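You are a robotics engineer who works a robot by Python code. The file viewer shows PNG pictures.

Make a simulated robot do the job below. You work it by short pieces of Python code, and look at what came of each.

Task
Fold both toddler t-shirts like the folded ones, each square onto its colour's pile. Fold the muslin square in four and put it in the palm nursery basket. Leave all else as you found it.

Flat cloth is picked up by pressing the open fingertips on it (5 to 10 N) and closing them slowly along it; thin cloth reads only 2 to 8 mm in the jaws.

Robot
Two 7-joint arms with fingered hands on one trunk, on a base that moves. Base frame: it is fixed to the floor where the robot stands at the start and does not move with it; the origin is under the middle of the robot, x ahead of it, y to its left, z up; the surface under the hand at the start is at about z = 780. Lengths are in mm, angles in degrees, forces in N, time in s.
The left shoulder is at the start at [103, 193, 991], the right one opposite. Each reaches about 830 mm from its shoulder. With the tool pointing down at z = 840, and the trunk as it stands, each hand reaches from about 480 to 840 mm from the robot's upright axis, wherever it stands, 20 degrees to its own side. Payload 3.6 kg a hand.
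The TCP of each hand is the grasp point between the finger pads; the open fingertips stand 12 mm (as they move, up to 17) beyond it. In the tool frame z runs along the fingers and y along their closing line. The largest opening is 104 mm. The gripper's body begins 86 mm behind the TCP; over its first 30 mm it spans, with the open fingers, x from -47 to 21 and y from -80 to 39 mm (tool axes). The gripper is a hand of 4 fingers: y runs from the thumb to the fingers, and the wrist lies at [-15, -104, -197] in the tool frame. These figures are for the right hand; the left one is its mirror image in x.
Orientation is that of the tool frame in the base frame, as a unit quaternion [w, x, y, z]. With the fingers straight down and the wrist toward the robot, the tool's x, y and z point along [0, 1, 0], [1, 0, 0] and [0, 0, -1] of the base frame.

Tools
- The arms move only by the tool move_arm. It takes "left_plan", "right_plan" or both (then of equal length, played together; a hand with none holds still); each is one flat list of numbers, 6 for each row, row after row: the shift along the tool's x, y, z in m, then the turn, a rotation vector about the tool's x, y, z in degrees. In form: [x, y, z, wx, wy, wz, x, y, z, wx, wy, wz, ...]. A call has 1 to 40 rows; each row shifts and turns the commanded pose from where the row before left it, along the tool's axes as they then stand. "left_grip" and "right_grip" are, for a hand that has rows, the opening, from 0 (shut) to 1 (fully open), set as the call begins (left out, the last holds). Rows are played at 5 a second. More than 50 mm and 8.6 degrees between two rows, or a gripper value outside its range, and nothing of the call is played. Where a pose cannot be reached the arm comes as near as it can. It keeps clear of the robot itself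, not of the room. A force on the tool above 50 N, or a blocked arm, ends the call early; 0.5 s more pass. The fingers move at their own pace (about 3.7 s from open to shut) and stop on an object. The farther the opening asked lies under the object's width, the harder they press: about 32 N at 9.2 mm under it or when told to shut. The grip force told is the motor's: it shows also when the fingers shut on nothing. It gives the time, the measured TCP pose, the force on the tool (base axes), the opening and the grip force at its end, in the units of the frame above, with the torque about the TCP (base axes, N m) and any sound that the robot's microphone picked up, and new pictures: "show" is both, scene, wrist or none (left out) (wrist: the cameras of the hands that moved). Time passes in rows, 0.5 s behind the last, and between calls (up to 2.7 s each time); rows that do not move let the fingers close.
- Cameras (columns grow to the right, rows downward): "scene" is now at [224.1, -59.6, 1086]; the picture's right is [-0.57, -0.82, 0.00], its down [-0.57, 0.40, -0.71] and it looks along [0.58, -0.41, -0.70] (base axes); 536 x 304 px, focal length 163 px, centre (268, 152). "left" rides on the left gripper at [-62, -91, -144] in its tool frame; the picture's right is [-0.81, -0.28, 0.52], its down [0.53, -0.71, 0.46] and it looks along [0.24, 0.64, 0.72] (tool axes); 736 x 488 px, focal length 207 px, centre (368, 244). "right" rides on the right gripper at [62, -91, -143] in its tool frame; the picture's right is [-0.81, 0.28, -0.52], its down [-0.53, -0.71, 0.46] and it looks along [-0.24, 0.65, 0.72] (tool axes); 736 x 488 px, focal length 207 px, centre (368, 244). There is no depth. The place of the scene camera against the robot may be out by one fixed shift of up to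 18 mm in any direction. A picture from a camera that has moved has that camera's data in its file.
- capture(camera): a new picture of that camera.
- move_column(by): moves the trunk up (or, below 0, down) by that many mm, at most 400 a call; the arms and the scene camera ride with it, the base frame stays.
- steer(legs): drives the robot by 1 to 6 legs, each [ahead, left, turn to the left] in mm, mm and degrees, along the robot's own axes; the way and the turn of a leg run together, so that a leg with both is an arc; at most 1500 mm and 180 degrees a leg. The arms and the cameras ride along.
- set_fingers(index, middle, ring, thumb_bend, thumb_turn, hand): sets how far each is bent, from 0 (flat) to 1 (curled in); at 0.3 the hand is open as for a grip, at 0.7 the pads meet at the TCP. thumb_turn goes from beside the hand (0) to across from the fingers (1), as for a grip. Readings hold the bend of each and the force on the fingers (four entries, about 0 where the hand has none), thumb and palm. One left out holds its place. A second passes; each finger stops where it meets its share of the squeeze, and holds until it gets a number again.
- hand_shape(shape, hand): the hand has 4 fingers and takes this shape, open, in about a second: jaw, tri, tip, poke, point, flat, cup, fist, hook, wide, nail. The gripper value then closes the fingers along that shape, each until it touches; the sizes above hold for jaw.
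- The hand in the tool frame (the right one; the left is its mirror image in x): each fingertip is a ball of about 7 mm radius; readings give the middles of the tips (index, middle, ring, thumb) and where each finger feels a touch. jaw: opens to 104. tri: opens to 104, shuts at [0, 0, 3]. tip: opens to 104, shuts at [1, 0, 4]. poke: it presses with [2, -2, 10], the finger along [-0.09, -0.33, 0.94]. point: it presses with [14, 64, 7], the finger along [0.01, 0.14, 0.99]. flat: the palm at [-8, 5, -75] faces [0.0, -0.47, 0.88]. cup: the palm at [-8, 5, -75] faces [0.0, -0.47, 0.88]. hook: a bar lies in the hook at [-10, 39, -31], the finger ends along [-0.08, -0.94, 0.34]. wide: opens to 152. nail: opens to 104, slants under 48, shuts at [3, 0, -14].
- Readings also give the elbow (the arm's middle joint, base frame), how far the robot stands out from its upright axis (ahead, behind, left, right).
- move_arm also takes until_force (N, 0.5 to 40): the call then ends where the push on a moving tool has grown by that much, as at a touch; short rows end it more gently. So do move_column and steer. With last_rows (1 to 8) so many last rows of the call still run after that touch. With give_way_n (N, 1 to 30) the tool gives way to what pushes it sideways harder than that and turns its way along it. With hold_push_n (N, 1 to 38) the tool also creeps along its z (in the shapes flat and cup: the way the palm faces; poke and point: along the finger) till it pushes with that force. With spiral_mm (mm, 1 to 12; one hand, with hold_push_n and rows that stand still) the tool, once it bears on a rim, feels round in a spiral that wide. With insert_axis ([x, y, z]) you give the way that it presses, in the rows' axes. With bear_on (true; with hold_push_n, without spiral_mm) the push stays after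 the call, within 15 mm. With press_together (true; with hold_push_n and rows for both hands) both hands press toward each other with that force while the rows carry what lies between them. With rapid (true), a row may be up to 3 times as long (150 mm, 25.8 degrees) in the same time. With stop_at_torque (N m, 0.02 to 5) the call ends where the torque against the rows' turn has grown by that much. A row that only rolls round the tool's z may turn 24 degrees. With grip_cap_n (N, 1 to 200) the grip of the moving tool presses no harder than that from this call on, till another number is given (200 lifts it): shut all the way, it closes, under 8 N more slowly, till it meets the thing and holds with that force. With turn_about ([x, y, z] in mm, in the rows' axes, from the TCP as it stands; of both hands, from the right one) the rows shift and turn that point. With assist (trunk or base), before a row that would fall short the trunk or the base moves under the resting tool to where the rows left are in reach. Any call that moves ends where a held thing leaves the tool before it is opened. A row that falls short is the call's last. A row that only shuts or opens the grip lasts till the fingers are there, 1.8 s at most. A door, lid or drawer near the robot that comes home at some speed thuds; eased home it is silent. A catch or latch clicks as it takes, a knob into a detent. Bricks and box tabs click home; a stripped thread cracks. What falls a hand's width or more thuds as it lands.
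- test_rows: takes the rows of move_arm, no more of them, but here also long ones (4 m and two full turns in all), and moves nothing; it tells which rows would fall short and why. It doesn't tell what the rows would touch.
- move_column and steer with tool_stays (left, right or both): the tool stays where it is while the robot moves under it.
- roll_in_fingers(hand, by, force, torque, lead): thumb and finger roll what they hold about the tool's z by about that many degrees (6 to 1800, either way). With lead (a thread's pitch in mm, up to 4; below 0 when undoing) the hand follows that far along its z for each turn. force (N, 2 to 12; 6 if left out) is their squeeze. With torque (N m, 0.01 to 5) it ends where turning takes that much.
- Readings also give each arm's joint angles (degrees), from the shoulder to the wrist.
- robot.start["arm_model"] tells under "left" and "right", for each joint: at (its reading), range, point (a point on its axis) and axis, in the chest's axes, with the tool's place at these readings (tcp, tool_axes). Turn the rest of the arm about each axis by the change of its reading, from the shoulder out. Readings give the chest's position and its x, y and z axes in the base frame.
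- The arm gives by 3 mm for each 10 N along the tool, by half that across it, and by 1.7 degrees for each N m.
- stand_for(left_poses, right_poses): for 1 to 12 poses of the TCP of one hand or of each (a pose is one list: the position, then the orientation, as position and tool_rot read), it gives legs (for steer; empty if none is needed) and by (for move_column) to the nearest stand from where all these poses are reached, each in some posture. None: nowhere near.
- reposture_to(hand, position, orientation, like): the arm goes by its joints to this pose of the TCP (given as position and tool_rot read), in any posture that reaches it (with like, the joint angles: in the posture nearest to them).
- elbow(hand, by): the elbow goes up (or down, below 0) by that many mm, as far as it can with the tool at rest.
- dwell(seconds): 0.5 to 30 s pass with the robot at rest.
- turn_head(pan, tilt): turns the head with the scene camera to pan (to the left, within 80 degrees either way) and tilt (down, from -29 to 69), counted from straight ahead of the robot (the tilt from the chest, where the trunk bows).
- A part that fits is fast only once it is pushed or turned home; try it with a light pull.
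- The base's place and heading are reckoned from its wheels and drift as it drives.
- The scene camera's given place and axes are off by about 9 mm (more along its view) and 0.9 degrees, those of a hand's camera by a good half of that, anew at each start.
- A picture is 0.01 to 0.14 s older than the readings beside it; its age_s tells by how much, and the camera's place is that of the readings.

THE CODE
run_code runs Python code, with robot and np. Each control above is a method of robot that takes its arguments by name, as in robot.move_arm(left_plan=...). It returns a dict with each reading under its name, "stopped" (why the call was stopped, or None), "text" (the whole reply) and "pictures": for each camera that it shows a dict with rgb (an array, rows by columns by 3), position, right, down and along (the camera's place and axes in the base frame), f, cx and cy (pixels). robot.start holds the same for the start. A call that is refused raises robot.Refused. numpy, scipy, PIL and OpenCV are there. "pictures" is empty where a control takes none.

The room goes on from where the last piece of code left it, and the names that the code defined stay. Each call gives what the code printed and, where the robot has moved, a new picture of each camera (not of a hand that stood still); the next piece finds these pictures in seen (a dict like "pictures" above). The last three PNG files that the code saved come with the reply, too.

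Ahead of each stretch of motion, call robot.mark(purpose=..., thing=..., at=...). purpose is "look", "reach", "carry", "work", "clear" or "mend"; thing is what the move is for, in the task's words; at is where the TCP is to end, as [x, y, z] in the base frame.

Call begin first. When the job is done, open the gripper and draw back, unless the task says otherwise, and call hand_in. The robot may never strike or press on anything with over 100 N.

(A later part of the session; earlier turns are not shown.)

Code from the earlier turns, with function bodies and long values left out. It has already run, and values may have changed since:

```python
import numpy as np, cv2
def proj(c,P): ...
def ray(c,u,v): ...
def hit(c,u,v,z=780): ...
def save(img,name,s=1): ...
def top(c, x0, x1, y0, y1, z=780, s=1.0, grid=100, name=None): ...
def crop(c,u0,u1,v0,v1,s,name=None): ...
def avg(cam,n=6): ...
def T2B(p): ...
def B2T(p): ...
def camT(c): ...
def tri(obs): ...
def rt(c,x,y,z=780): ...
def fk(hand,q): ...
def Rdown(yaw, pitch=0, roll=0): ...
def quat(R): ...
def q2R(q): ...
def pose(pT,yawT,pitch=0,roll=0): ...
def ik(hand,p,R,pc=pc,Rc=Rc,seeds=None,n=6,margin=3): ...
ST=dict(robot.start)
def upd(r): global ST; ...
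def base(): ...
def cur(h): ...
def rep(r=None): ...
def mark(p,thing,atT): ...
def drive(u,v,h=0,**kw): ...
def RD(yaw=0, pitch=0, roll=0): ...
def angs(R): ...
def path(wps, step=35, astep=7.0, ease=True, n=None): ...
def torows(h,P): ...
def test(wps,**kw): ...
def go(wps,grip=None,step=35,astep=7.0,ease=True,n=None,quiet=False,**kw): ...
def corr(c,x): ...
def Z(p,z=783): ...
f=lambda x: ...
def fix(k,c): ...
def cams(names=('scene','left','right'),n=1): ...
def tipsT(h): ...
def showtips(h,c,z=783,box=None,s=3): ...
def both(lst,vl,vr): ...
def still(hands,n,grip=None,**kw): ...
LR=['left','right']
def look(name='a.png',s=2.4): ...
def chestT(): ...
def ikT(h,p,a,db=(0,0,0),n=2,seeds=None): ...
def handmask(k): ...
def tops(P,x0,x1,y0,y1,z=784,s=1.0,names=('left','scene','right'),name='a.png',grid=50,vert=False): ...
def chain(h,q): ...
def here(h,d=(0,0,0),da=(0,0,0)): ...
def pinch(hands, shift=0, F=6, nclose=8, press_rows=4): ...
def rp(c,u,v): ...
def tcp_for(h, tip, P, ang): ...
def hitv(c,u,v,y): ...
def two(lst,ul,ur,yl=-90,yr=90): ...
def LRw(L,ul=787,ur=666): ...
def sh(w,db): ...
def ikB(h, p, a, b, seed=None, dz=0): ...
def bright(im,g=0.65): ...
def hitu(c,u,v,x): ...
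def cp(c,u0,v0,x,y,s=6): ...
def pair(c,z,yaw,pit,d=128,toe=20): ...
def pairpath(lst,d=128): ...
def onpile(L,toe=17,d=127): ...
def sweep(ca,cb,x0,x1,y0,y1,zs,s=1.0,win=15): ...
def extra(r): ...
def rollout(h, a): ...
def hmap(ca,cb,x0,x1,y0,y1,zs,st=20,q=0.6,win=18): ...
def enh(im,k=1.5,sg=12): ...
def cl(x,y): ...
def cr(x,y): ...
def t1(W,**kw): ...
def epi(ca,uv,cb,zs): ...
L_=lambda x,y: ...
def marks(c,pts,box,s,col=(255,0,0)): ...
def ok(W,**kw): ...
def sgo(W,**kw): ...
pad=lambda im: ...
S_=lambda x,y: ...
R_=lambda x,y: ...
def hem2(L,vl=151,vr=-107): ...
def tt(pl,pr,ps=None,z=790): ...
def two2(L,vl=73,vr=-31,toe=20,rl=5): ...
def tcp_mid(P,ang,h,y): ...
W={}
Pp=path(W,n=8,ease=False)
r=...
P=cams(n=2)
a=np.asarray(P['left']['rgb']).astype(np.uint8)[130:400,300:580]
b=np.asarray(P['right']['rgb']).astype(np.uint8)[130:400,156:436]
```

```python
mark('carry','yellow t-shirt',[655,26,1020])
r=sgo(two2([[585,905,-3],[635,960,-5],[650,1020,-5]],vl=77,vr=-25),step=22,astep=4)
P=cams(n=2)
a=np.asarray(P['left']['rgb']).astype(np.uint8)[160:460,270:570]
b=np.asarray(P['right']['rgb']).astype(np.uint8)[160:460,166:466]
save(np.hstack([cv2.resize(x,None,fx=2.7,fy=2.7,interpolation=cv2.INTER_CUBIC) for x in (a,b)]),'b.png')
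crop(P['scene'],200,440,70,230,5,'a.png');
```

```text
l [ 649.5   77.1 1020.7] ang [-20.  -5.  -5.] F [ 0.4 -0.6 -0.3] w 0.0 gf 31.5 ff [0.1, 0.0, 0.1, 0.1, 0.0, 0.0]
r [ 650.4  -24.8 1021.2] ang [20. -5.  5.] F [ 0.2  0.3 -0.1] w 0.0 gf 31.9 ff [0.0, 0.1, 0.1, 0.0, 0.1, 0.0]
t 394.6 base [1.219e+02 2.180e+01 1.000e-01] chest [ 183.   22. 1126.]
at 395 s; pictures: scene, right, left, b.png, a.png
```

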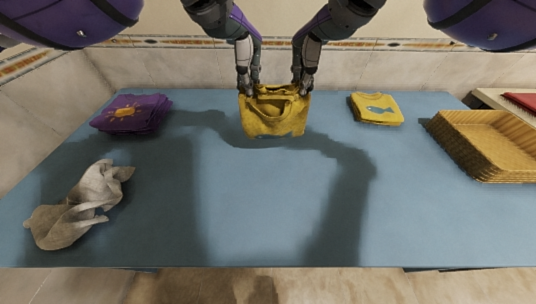

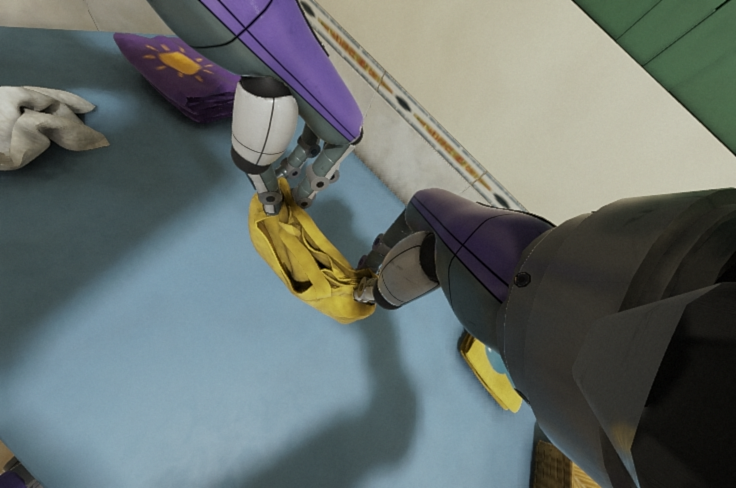

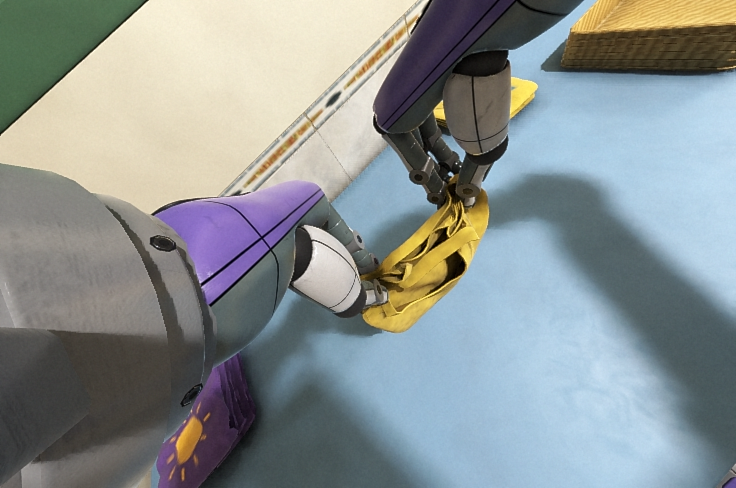

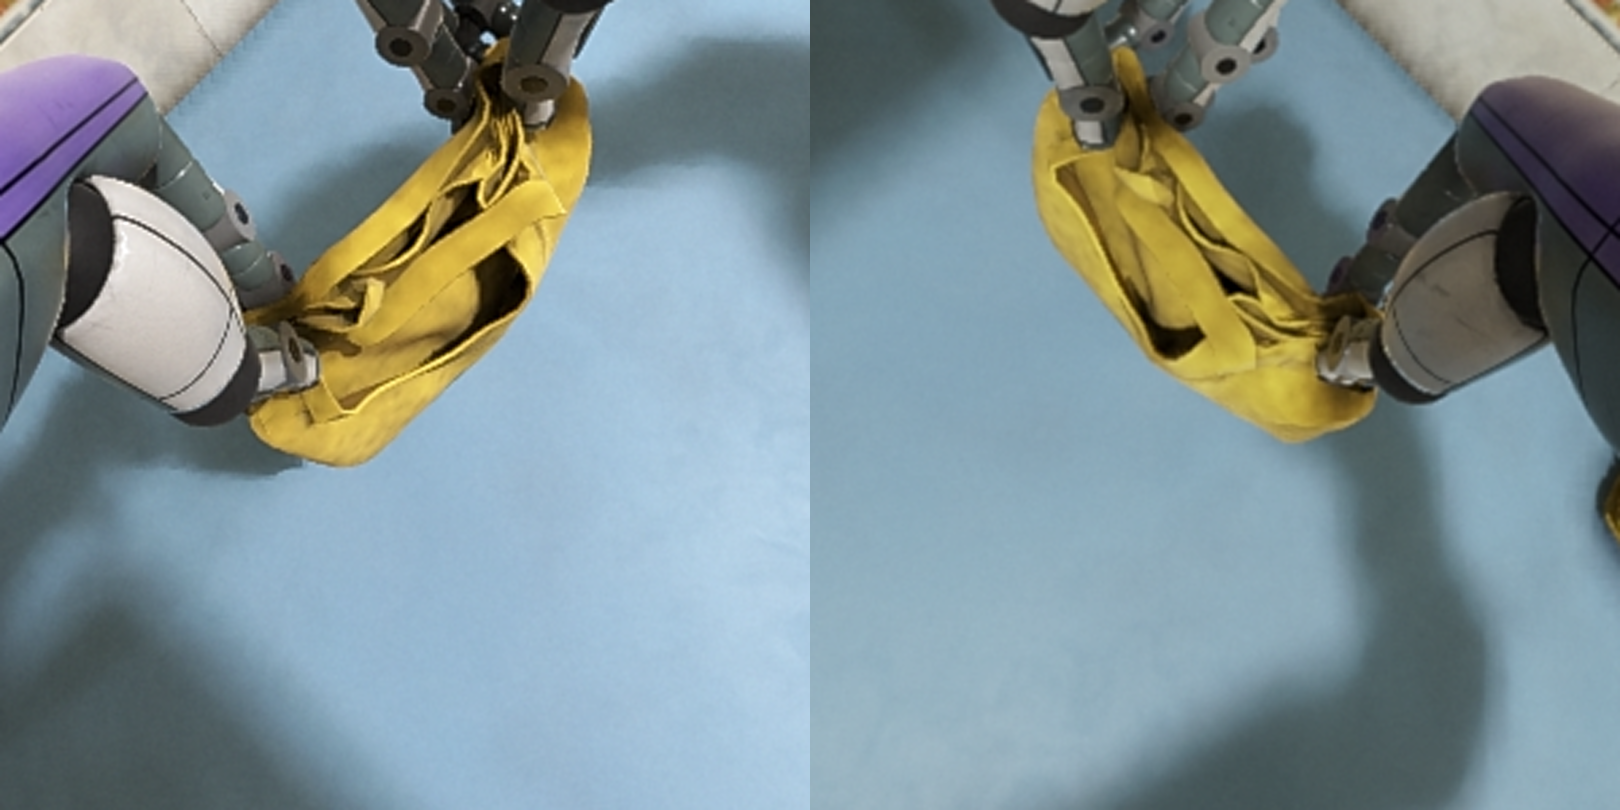

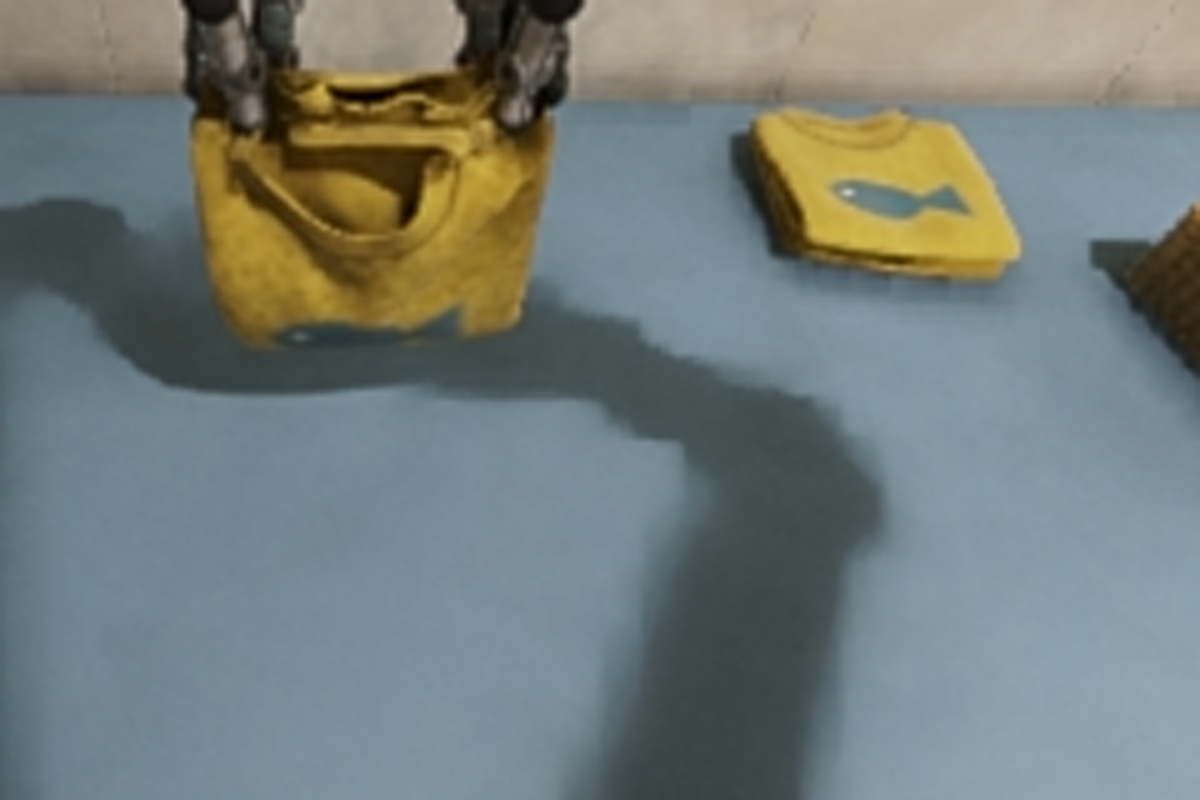

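```python
mark('carry','yellow t-shirt',[772,-392,1020])
r=drive(246,-350,-5)
P=cams(n=3)
crop(P['scene'],170,380,70,230,6,'a.png');
a=np.asarray(P['left']['rgb']).astype(np.uint8)[100:460,230:590]
b=np.asarray(P['right']['rgb']).astype(np.uint8)[100:460,146:506]
save(np.hstack([cv2.resize(x,None,fx=2.3,fy=2.3,interpolation=cv2.INTER_CUBIC) for x in (a,b)]),'b.png')
tops(P,740,1040,-550,-250,z=818,s=1.7,name='c.png')
```

```text
l [ 776.6 -335.6 1020.2] ang [-24.  -5.  -5.] F [ 0.4 -0.3 -0.2] w 0.0 gf 32.1 ff [0.0, 0.1, 0.0, 0.0, 0.0, 0.0]
r [ 769.1 -436.6 1020.5] ang [16. -5.  5.] F [ 0.6 -0.2 -0.1] w 0.0 gf 31.7 ff [0.0, 0.1, 0.1, 0.0, 0.1, 0.0]
t 398.8 base [ 247.3 -351.    -4.6] chest [ 307. -354. 1126.]
at 399 s; pictures: scene, right, left, a.png, b.png, c.png
```

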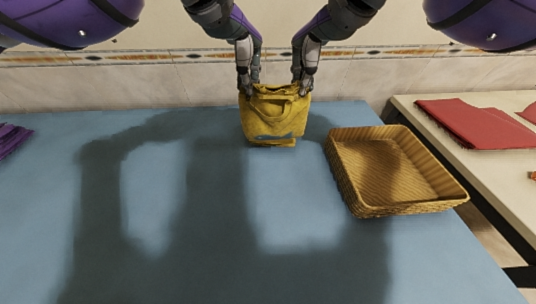

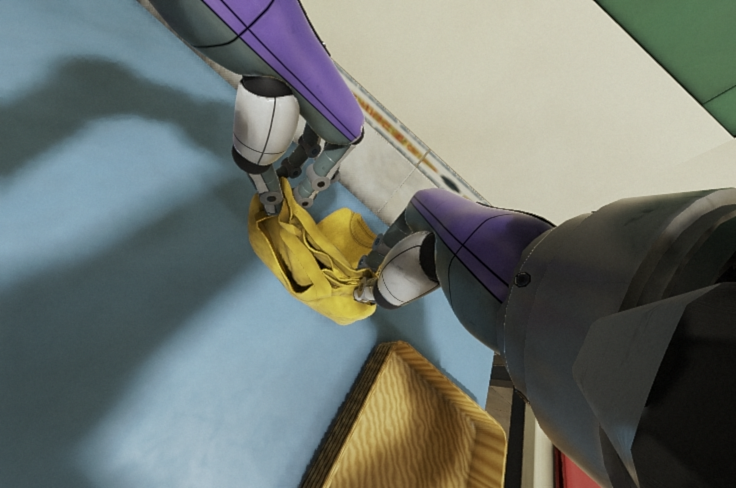

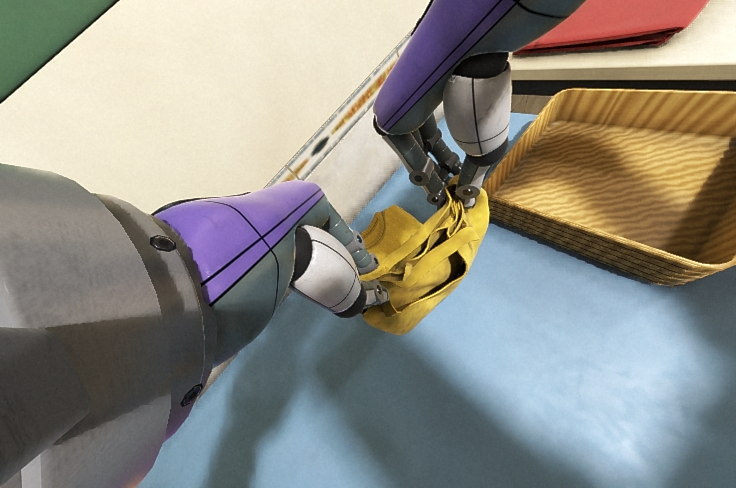

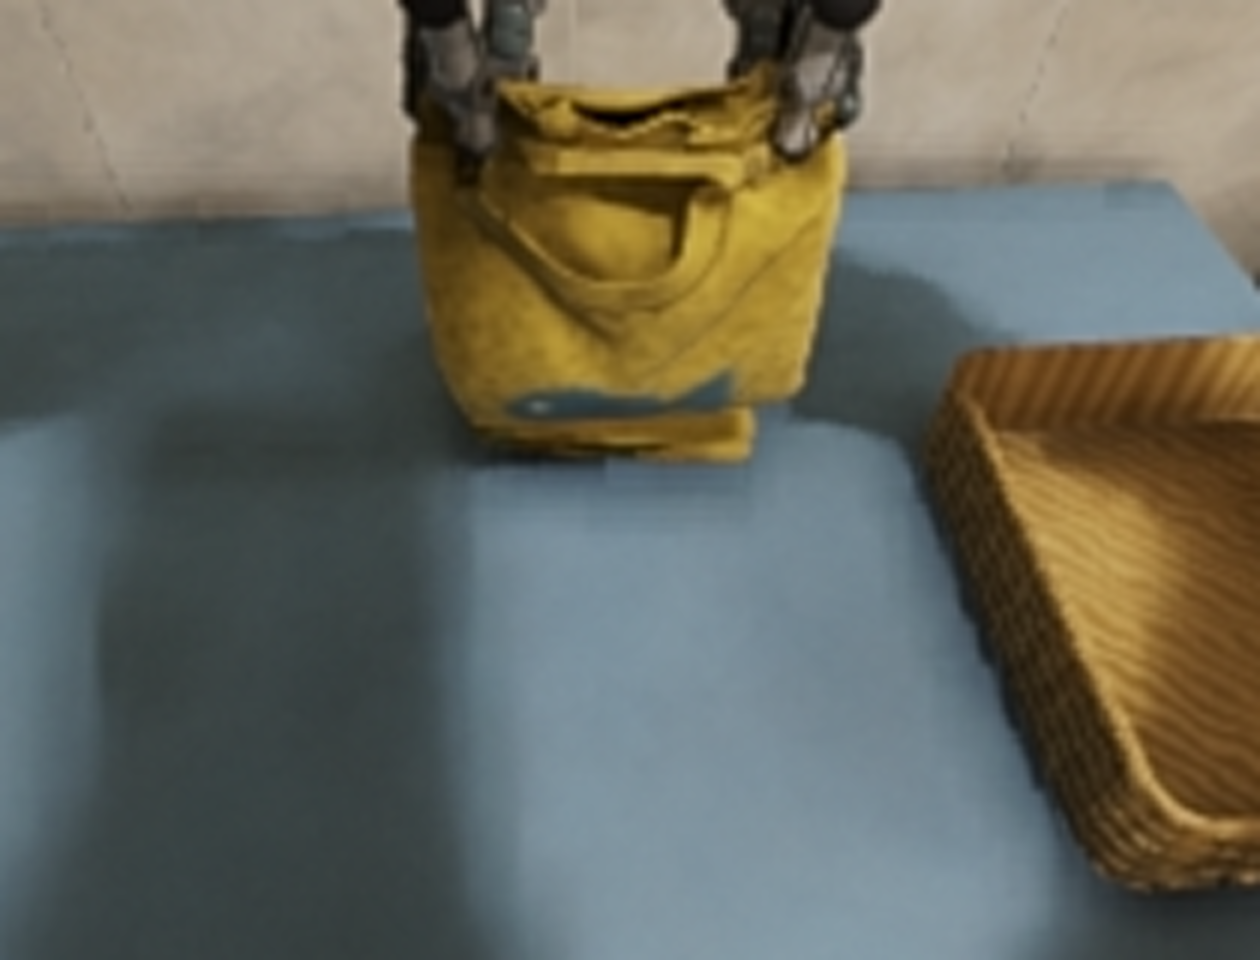

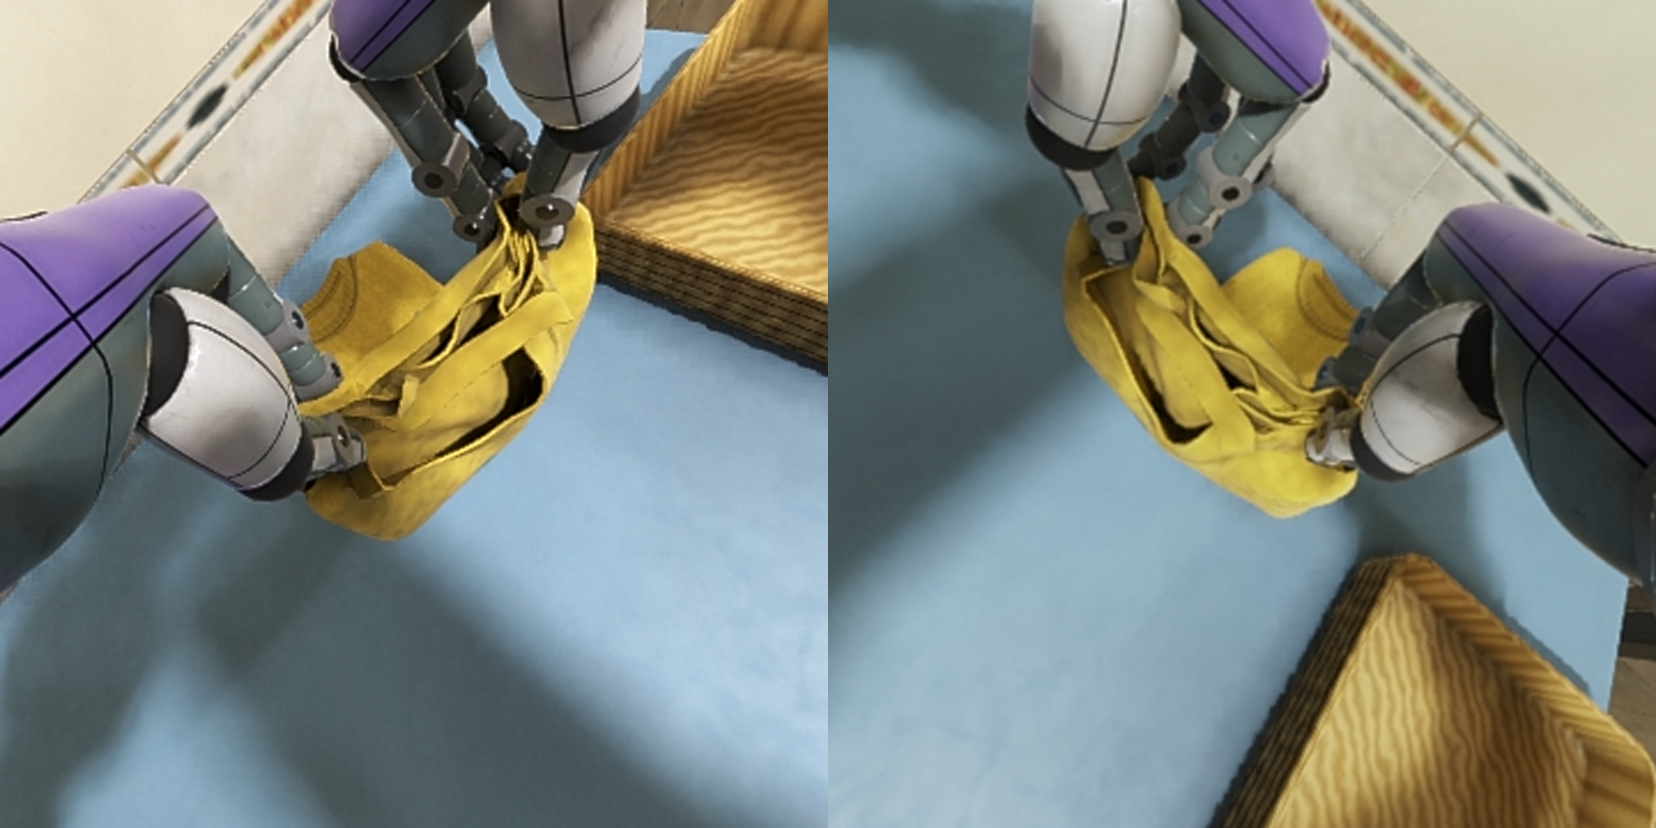

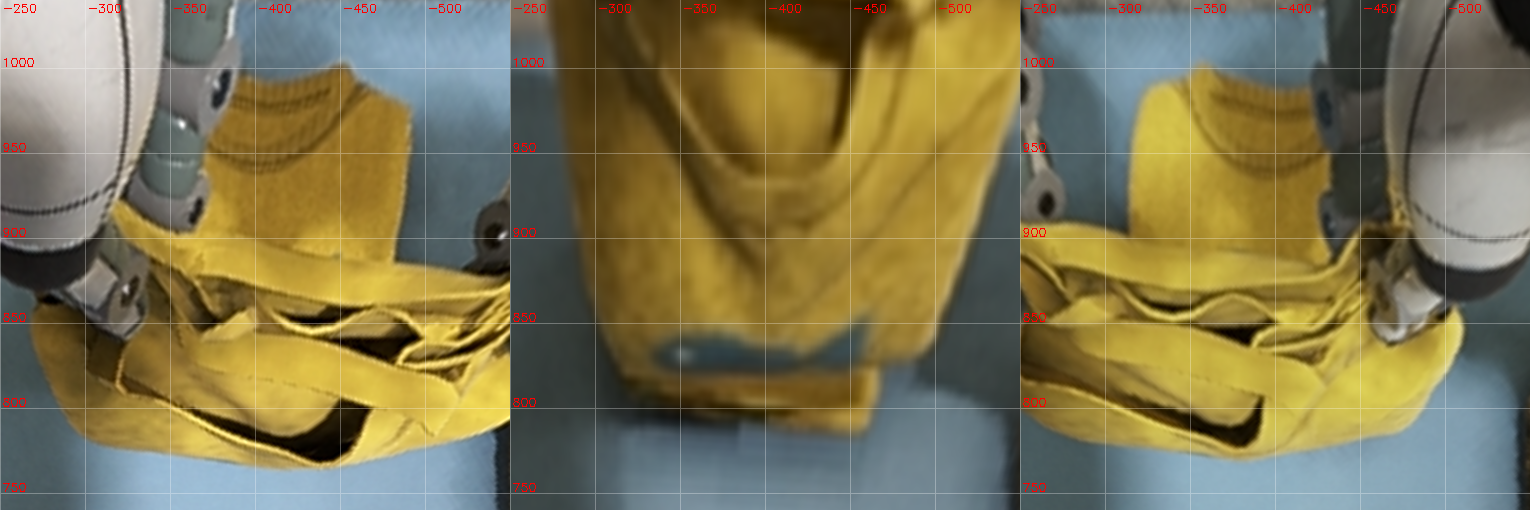

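```python
def pp2(L,d=102,rl=5,toe=20):
    W={'left':[],'right':[]}
    for (cx,cy,z,yaw,pit) in L:
        l,r_=pair((cx,cy),z,yaw,pit,d,toe);l[5]=-rl;r_[5]=rl
        W['left'].append(l);W['right'].append(r_)
    return W
def cl(u): return -399-(u-900)*0.07
for pe in (-20,-12,-5):
    W=pp2([(812,cl(812)+3,1000,-4,-5),(832,cl(832)+3,972,-4,-6),(885,cl(885)+2,935,-4,-8),(930,cl(930)+2,888,-4,pe*.8),(962,cl(962)+2,850,-4,pe),(1000,cl(1000),850,-4,pe)])
    print(pe,ok(W,step=15))
```

```text
22 rows: left hand would fall short: row 17, 18, 19, 20, 21, 22 (row 17: the arm is stretched; short by 6.0 mm and 1.0 degrees; no clear posture reaches the last pose from here; it does with the base 100.0 mm ahead and 0.0 to the left and the trunk moved by -150.0; with assist the robot looks for a place from which the rows are in reach) | right hand would fall short: row 17, 18, 19, 20, 21, 22 (row 17: the arm is stretched; short by 8.0 mm and 1.0 degrees; no clear posture reaches the last pose from her
-20 False
22 rows: left hand would fall short: row 19, 20, 21, 22 (row 19: the arm is stretched; short by 6.0 mm and 0.0 degrees; no clear posture reaches the last pose from here; it does with the base 100.0 mm ahead and 0.0 to the left; it does with the tool turned by [-26.0, -16.0, 3.0] degrees about the base axes; with assist the robot looks for a place from which the rows are in reach) | right hand would fall short: row 19, 20, 21, 22 (row 19: the arm is stretched; short by 8.0 mm and 0.0 degrees; no clear pos
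-12 False
22 rows: left hand would fall short: row 21, 22 (row 21: the arm is stretched; short by 7.0 mm and 0.0 degrees; the last pose is in reach with the trunk moved by -50.0 mm; with assist the robot looks for a place from which the rows are in reach) | right hand would fall short: row 21, 22 (row 21: the arm is stretched; short by 9.0 mm and 0.0 degrees; the last pose is in reach with the trunk moved by -100.0 mm; with assist the robot looks for a place from which the rows are in reach)
-5 False
at 399 s; pictures: scene
```

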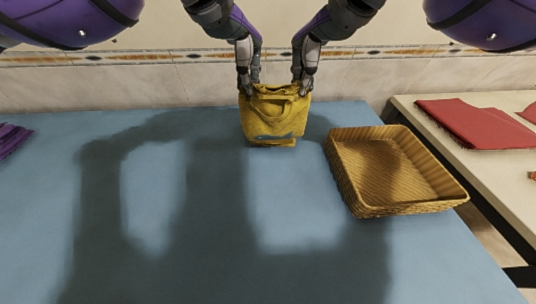

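```python
W=pp2([(812,cl(812)+3,1000,-4,-5),(832,cl(832)+3,972,-4,-6),(885,cl(885)+2,935,-4,-7),(928,cl(928)+2,890,-4,-7),(948,cl(948)+2,862,-4,-6)])
mark('carry','yellow t-shirt',[962,-401,850])
r=sgo(W,step=15)
P=cams(n=3)
crop(P['scene'],200,350,80,170,9,'a.png');
a=np.asarray(P['left']['rgb']).astype(np.uint8)[150:488,280:640]
b=np.asarray(P['right']['rgb']).astype(np.uint8)[150:488,96:456]
save(np.hstack([cv2.resize(x,None,fx=2.3,fy=2.3,interpolation=cv2.INTER_CUBIC) for x in (a,b)]),'b.png')
tops(P,740,1040,-550,-250,z=830,s=1.7,name='c.png')
```

```text
l [ 952.2 -350.3  861.9] ang [-24.  -6.  -5.] F [ 0.1 -0.3  0.1] w 0.0 gf 31.7 ff [0.0, 0.0, 0.0, 0.1, 0.0, 0.0]
r [ 944.6 -452.1  861.6] ang [16. -6.  5.] F [ 0.1  0.2 -0.4] w 0.0 gf 31.7 ff [0.1, 0.1, 0.0, 0.0, 0.0, 0.0]
t 403.4 base [ 247.4 -351.3   -4.6] chest [ 307. -355. 1126.]
at 406 s; pictures: scene, right, left, a.png, b.png, c.png
```

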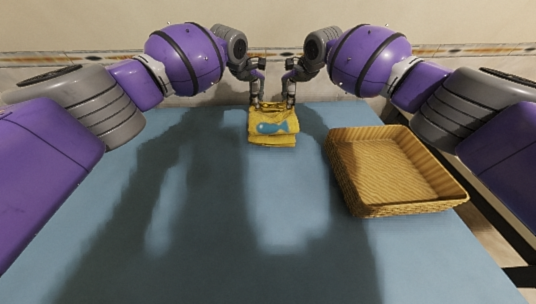

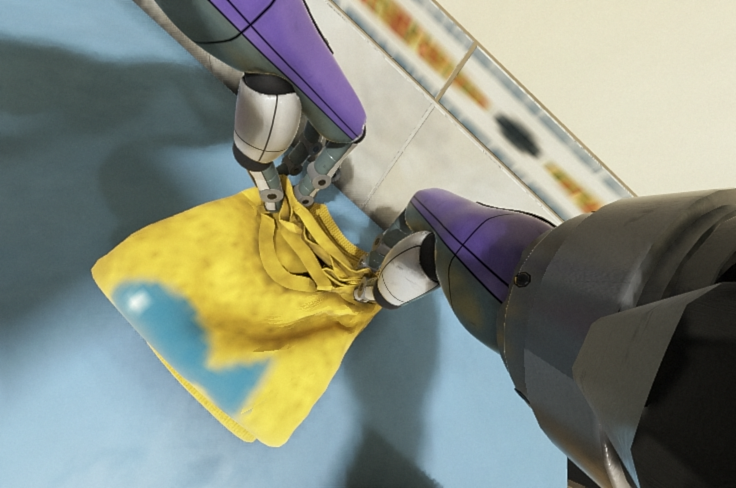

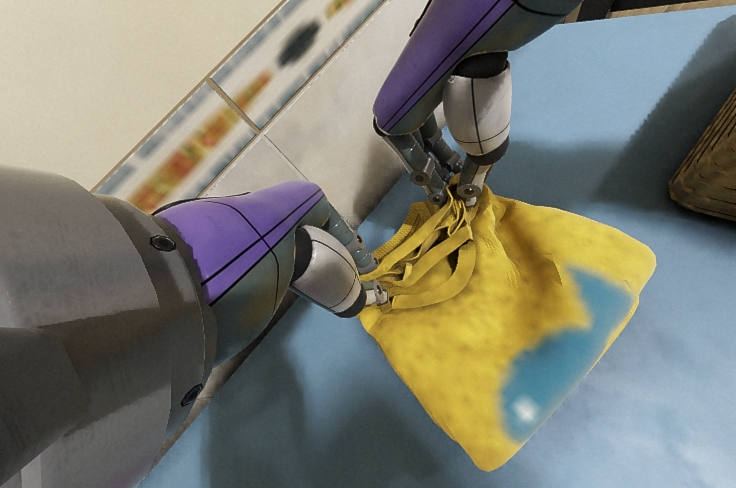

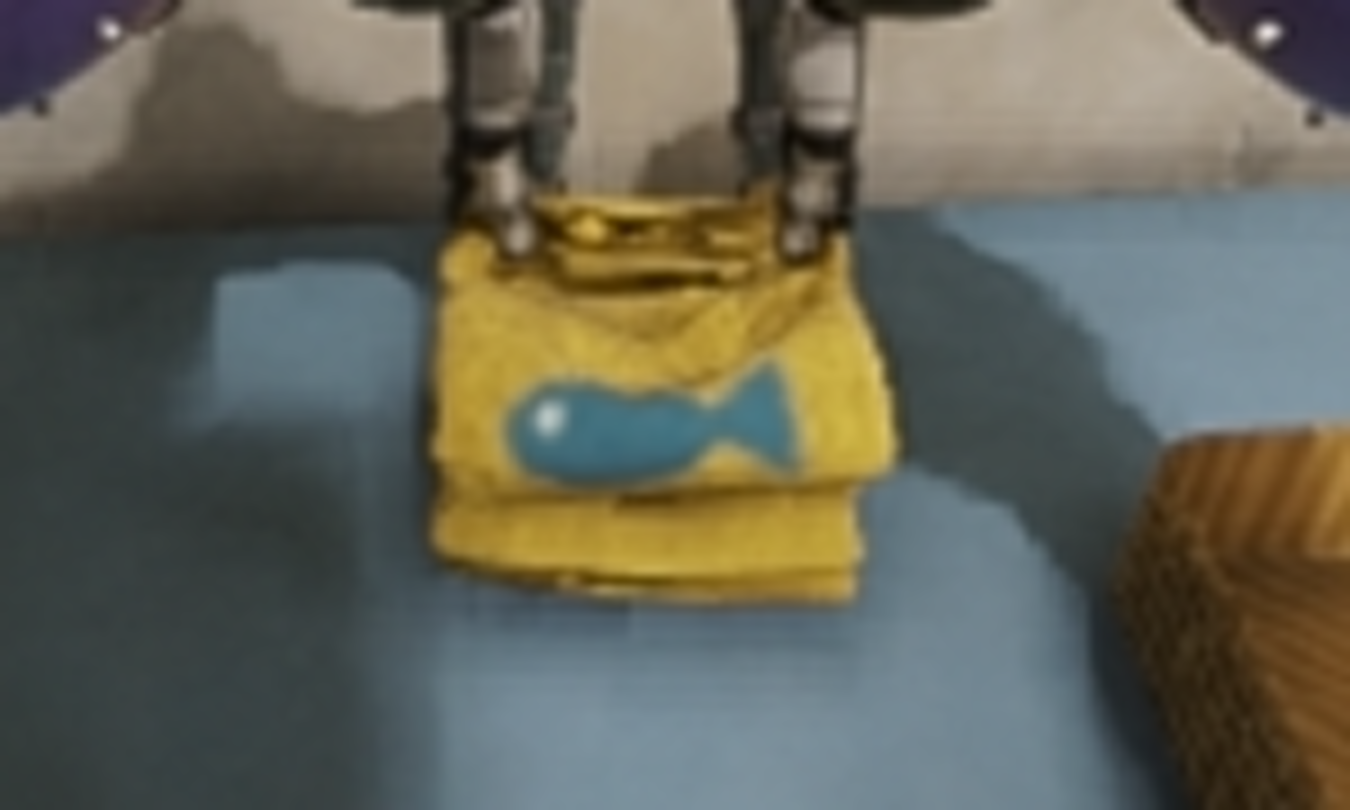

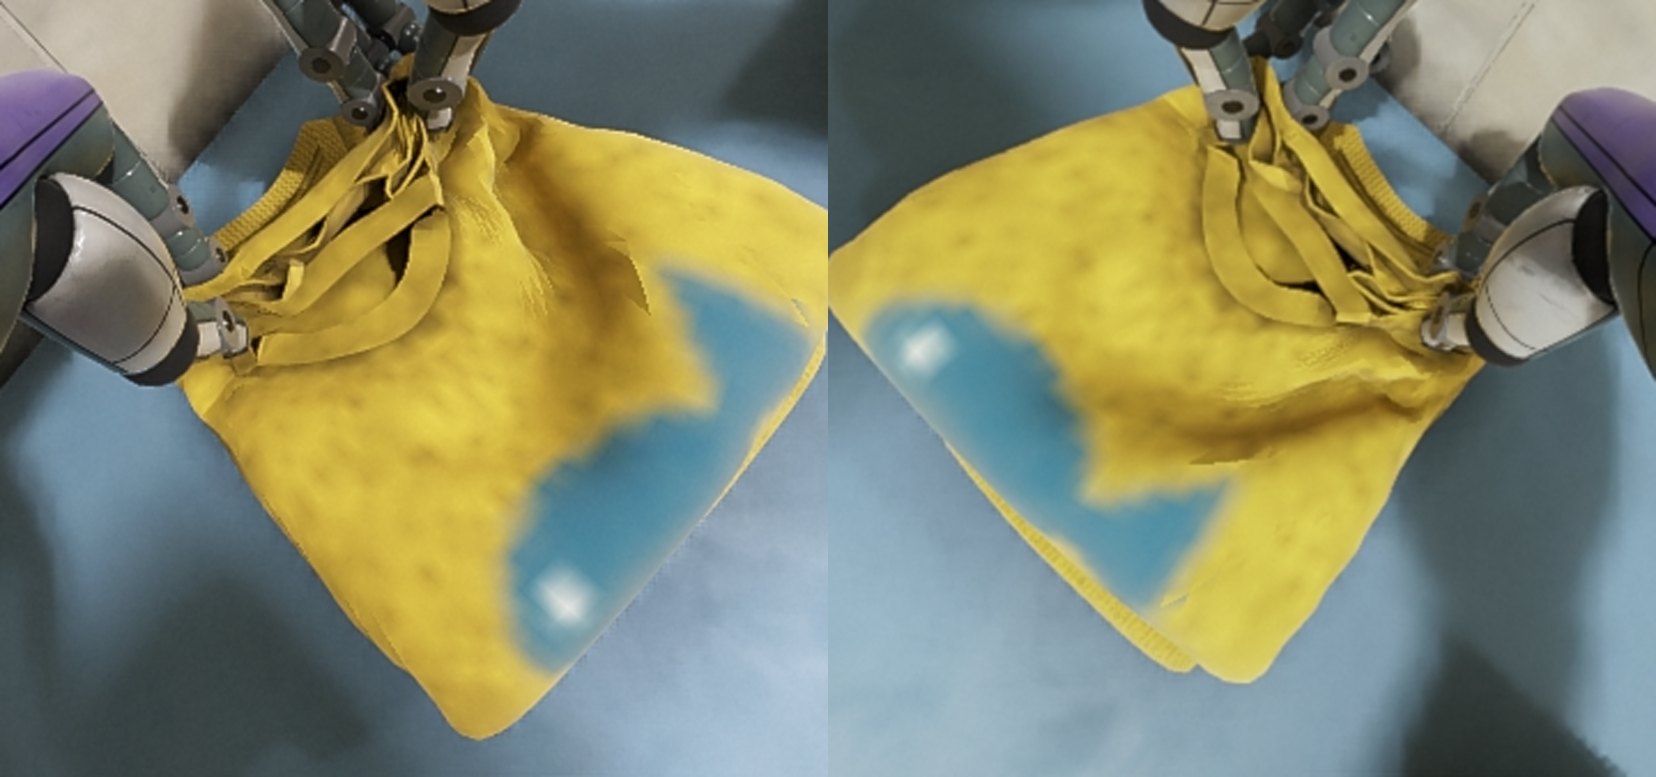

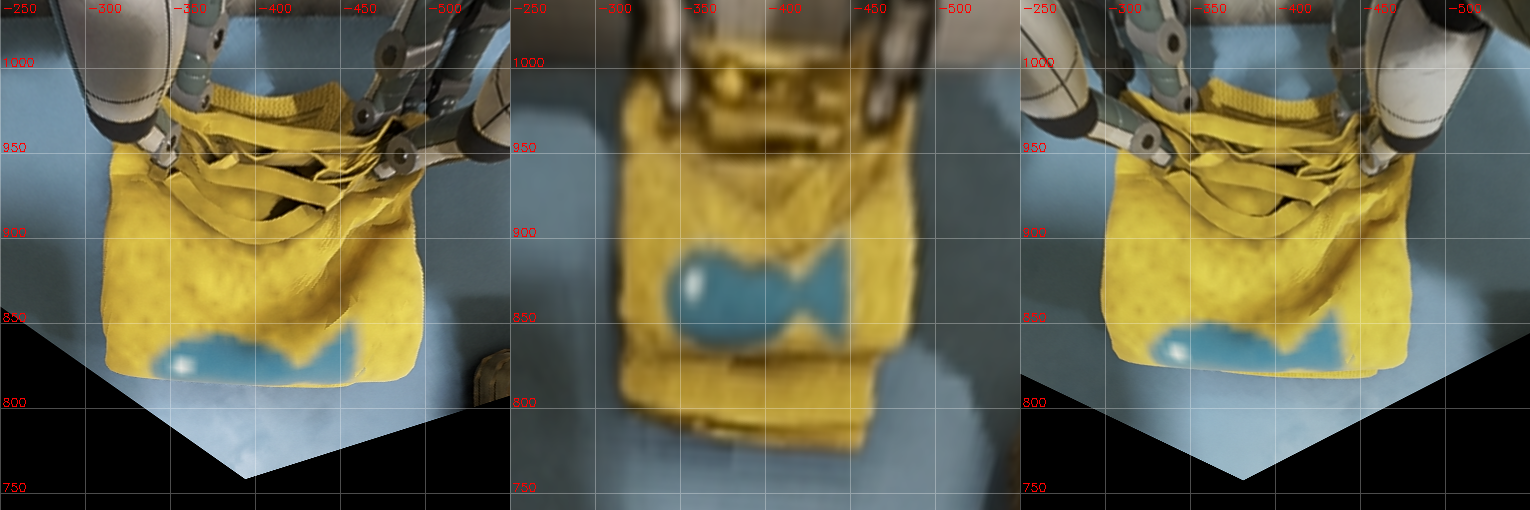

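```python
W=pp2([(958,cl(958)+3,850,-4,-5)])
r=sgo(W,step=6,until_force=3,quiet=True)
mark('clear','yellow t-shirt',[975,-402,853])
W=pp2([(976,cl(976)+3,853,-4,4)],d=104)
r=sgo(W,n=5,ease=False,grip=0.25)
print(tipsT('left').round(),tipsT('right').round())
P=cams(n=3)
crop(P['scene'],200,350,80,170,9,'a.png');
a=np.asarray(P['left']['rgb']).astype(np.uint8)[150:488,280:640]
b=np.asarray(P['right']['rgb']).astype(np.uint8)[150:488,96:456]
save(np.hstack([cv2.resize(x,None,fx=2.3,fy=2.3,interpolation=cv2.INTER_CUBIC) for x in (a,b)]),'b.png')
tops(P,740,1040,-550,-250,z=838,s=1.7,name='c.png')
```

```text
l [ 979.2 -348.7  852. ] ang [-24.   4.  -5.] F [ 0.5 -0.3 -0.1] w 24.9 gf 0.1 ff [0.0, 0.0, 0.0, 0.0, 0.1, 0.0]
r [ 973.1 -453.1  853.3] ang [16.  4.  5.] F [ 0.4 -0.3  0.2] w 26.2 gf 0.1 ff [0.0, 0.0, 0.1, 0.0, 0.0, 0.0]
t 409.5 base [ 247.4 -351.3   -4.6] chest [ 307. -354. 1126.]
[[ 991. -361.  852.]
 [1000. -347.  850.]
 [1006. -331.  851.]
 [ 973. -347.  853.]] [[ 991. -442.  851.]
 [ 996. -458.  849.]
 [1001. -474.  852.]
 [ 953. -459.  849.]]
at 410 s; pictures: scene, right, left, a.png, b.png, c.png
```

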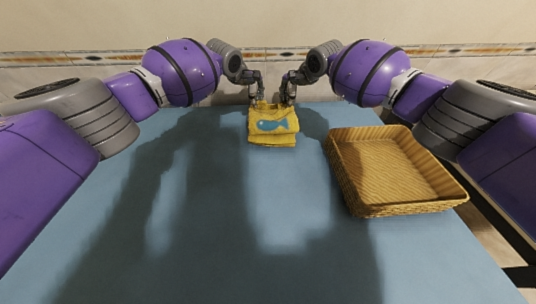

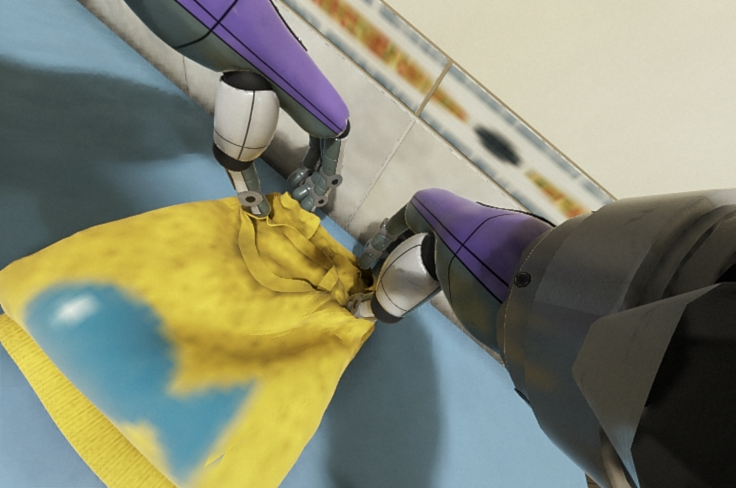

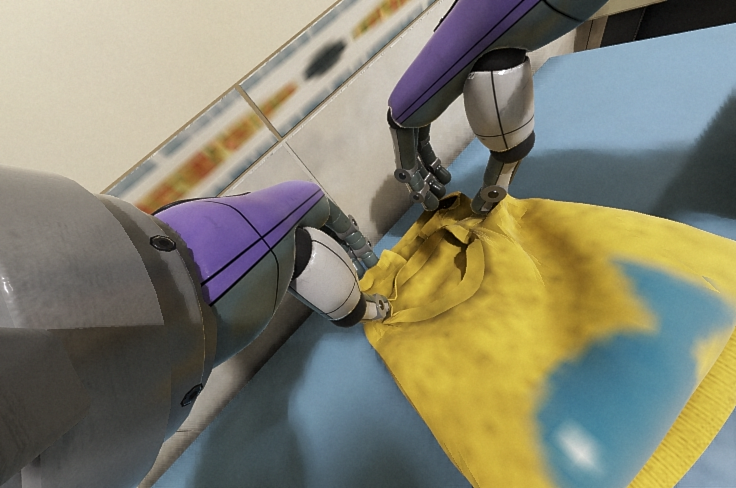

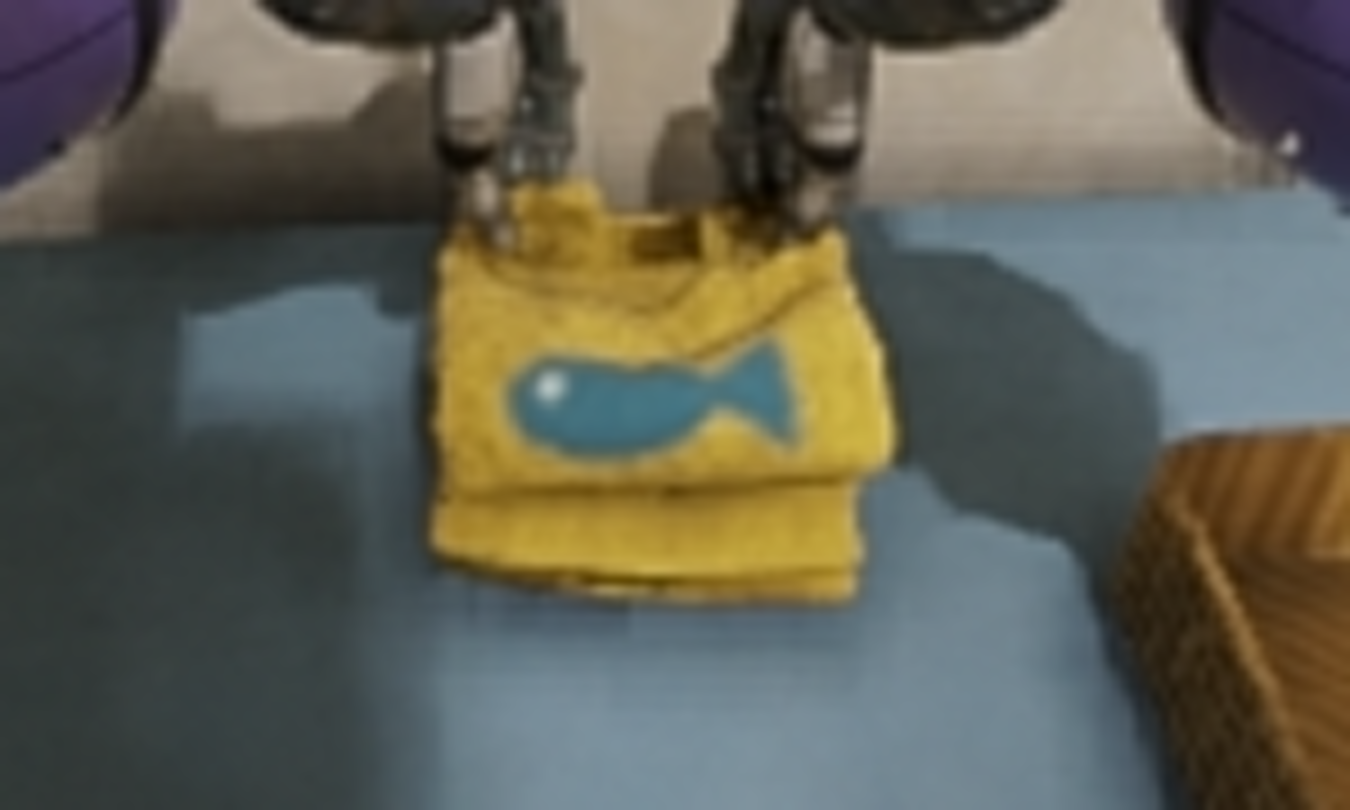

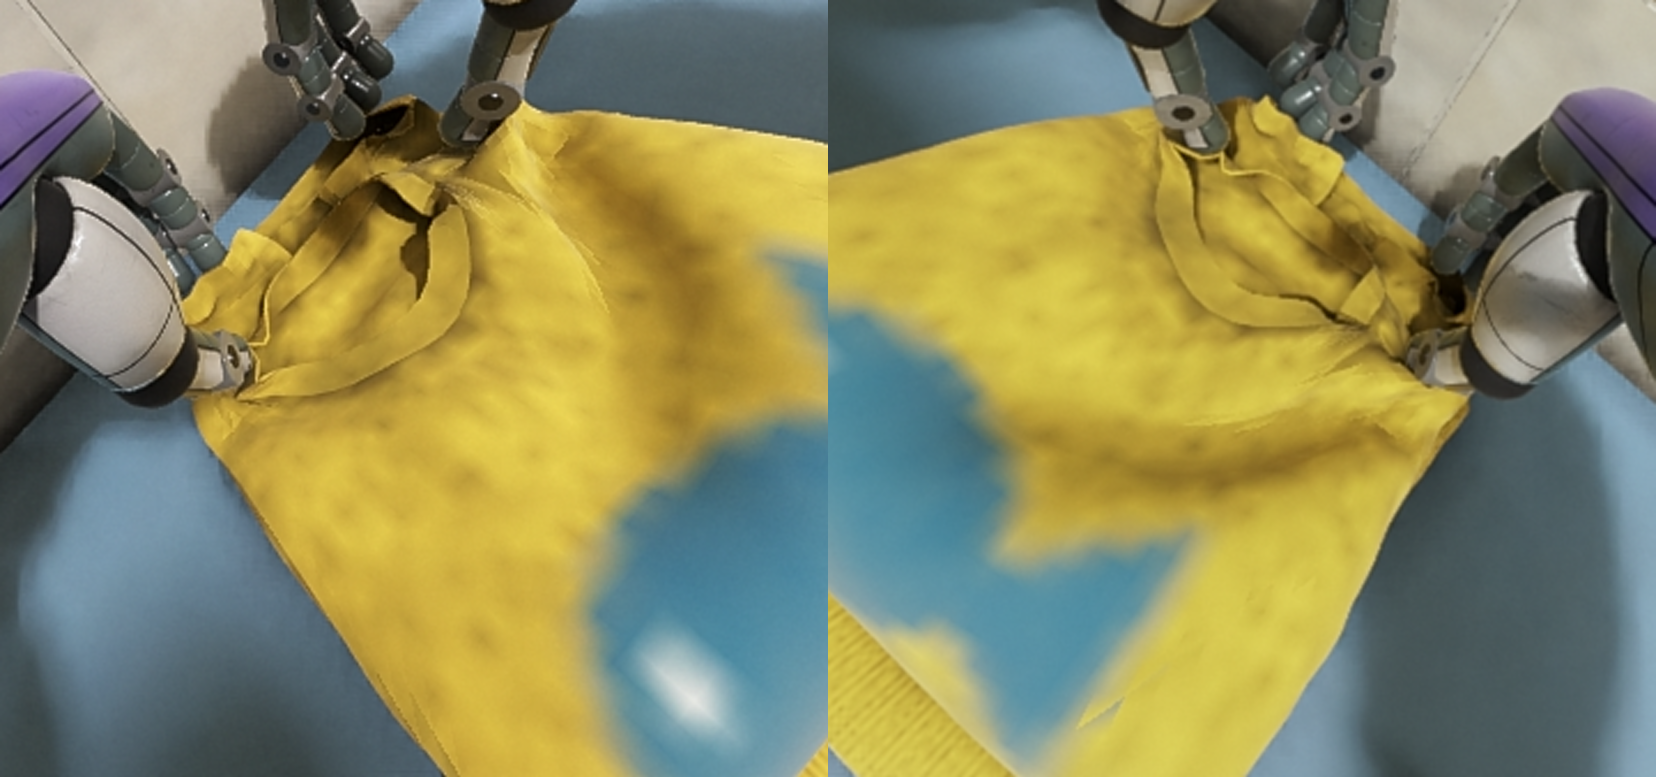

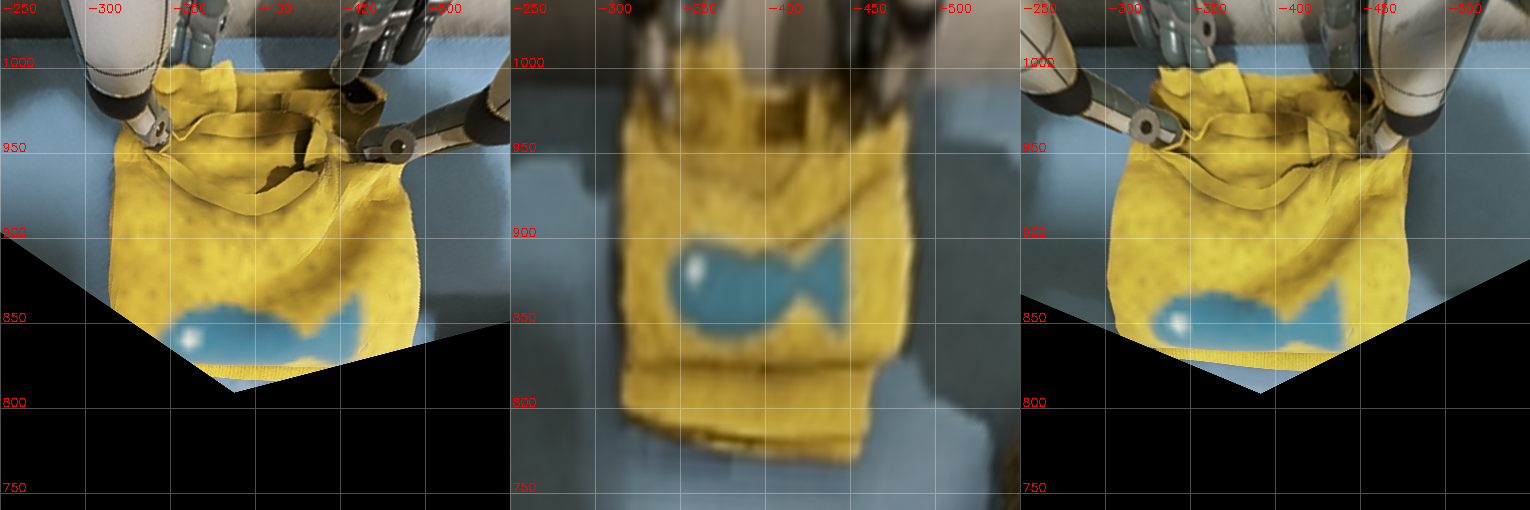

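```python
r=robot.dwell(seconds=0.5);upd(r)
print(tipsT('left').round(),tipsT('right').round())
P=cams(n=6)
hmap(P['left'],P['right'],830,1010,-500,-300,np.arange(815,885,1.5),st=10,win=14,q=0.55)
a=np.asarray(P['left']['rgb']).astype(np.uint8)[170:370,340:560]
b=np.asarray(P['right']['rgb']).astype(np.uint8)[170:370,190:410]
save(np.hstack([cv2.resize(enh(x,1.2,10),None,fx=4,fy=4,interpolation=cv2.INTER_CUBIC) for x in (a,b)]),'b.png')
```

```text
[[ 995. -363.  849.]
 [1002. -347.  848.]
 [1009. -332.  851.]
 [ 960. -341.  848.]] [[ 991. -442.  851.]
 [ 996. -459.  849.]
 [1001. -474.  852.]
 [ 953. -459.  848.]]
     -310 -320 -330 -340 -350 -360 -370 -380 -390 -400 -410 -420 -430 -440 -450 -460 -470 -480 -490
1000    .    .    .    .    .    .    .    .  815  833  876  830  821    .    .    .    .    .    .
 990  840    .    .    .    .    .    .    .    .  837  837  837  834    .    .    .    .    .    .
 980  843    .    .    .    .  843  852  852    .    .  840    .  840  860  864  855  884  881    .
 970    .    .    .    .    .    .    .  845  845    .  840    .  849  842  858  858    .  857    .
 960    .    .    .    .    .    .  834  840  840  842    .    .    .  845  860    .  884  858    .
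 950    .    .    .    .    .    .  839  840  840  843  845  861    .    .    .    .    .  861    .
 940  866    .  848    .  843  845  843  846  849  852  851    .  857  855  852    .    .    .    .
 930  879  882  854  845  845  845  846  851  870  864  858  827  860  860  855    .  852  852    .
 920  861  857  857    .  846  846  846  854  882  860  861  864  864  864  864    .    .  858    .
 910  858  858  860  861    .    .    .  836    .    .  863  866  866  866  866  864  863  863    .
 900  860  860  860    .  863    .    .  842    .    .  861  864  864  867  867  866  864  866    .
 890  834  860  860    .    .  864  864  830    .    .  863  864  870  872  870  866  866  866  863
 880    .  860  860    .    .    .    .    .  866    .    .  876  875  875  872  866  866  866  873
 870    .    .  857    .    .    .    .    .    .    .  881  879  878  876    .    .    .    .    .
 860    .    .    .    .  879  884    .    .  824    .    .  879  876  875    .    .    .    .    .
 850    .    .  815  884  879  875    .  863  831  855    .  878  878  884    .    .    .    .    .
 840  881  884  884  882  876  869  863  852  842    .    .  869  875  882  884    .    .    .    .
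at 411 s; pictures: scene, b.png
```

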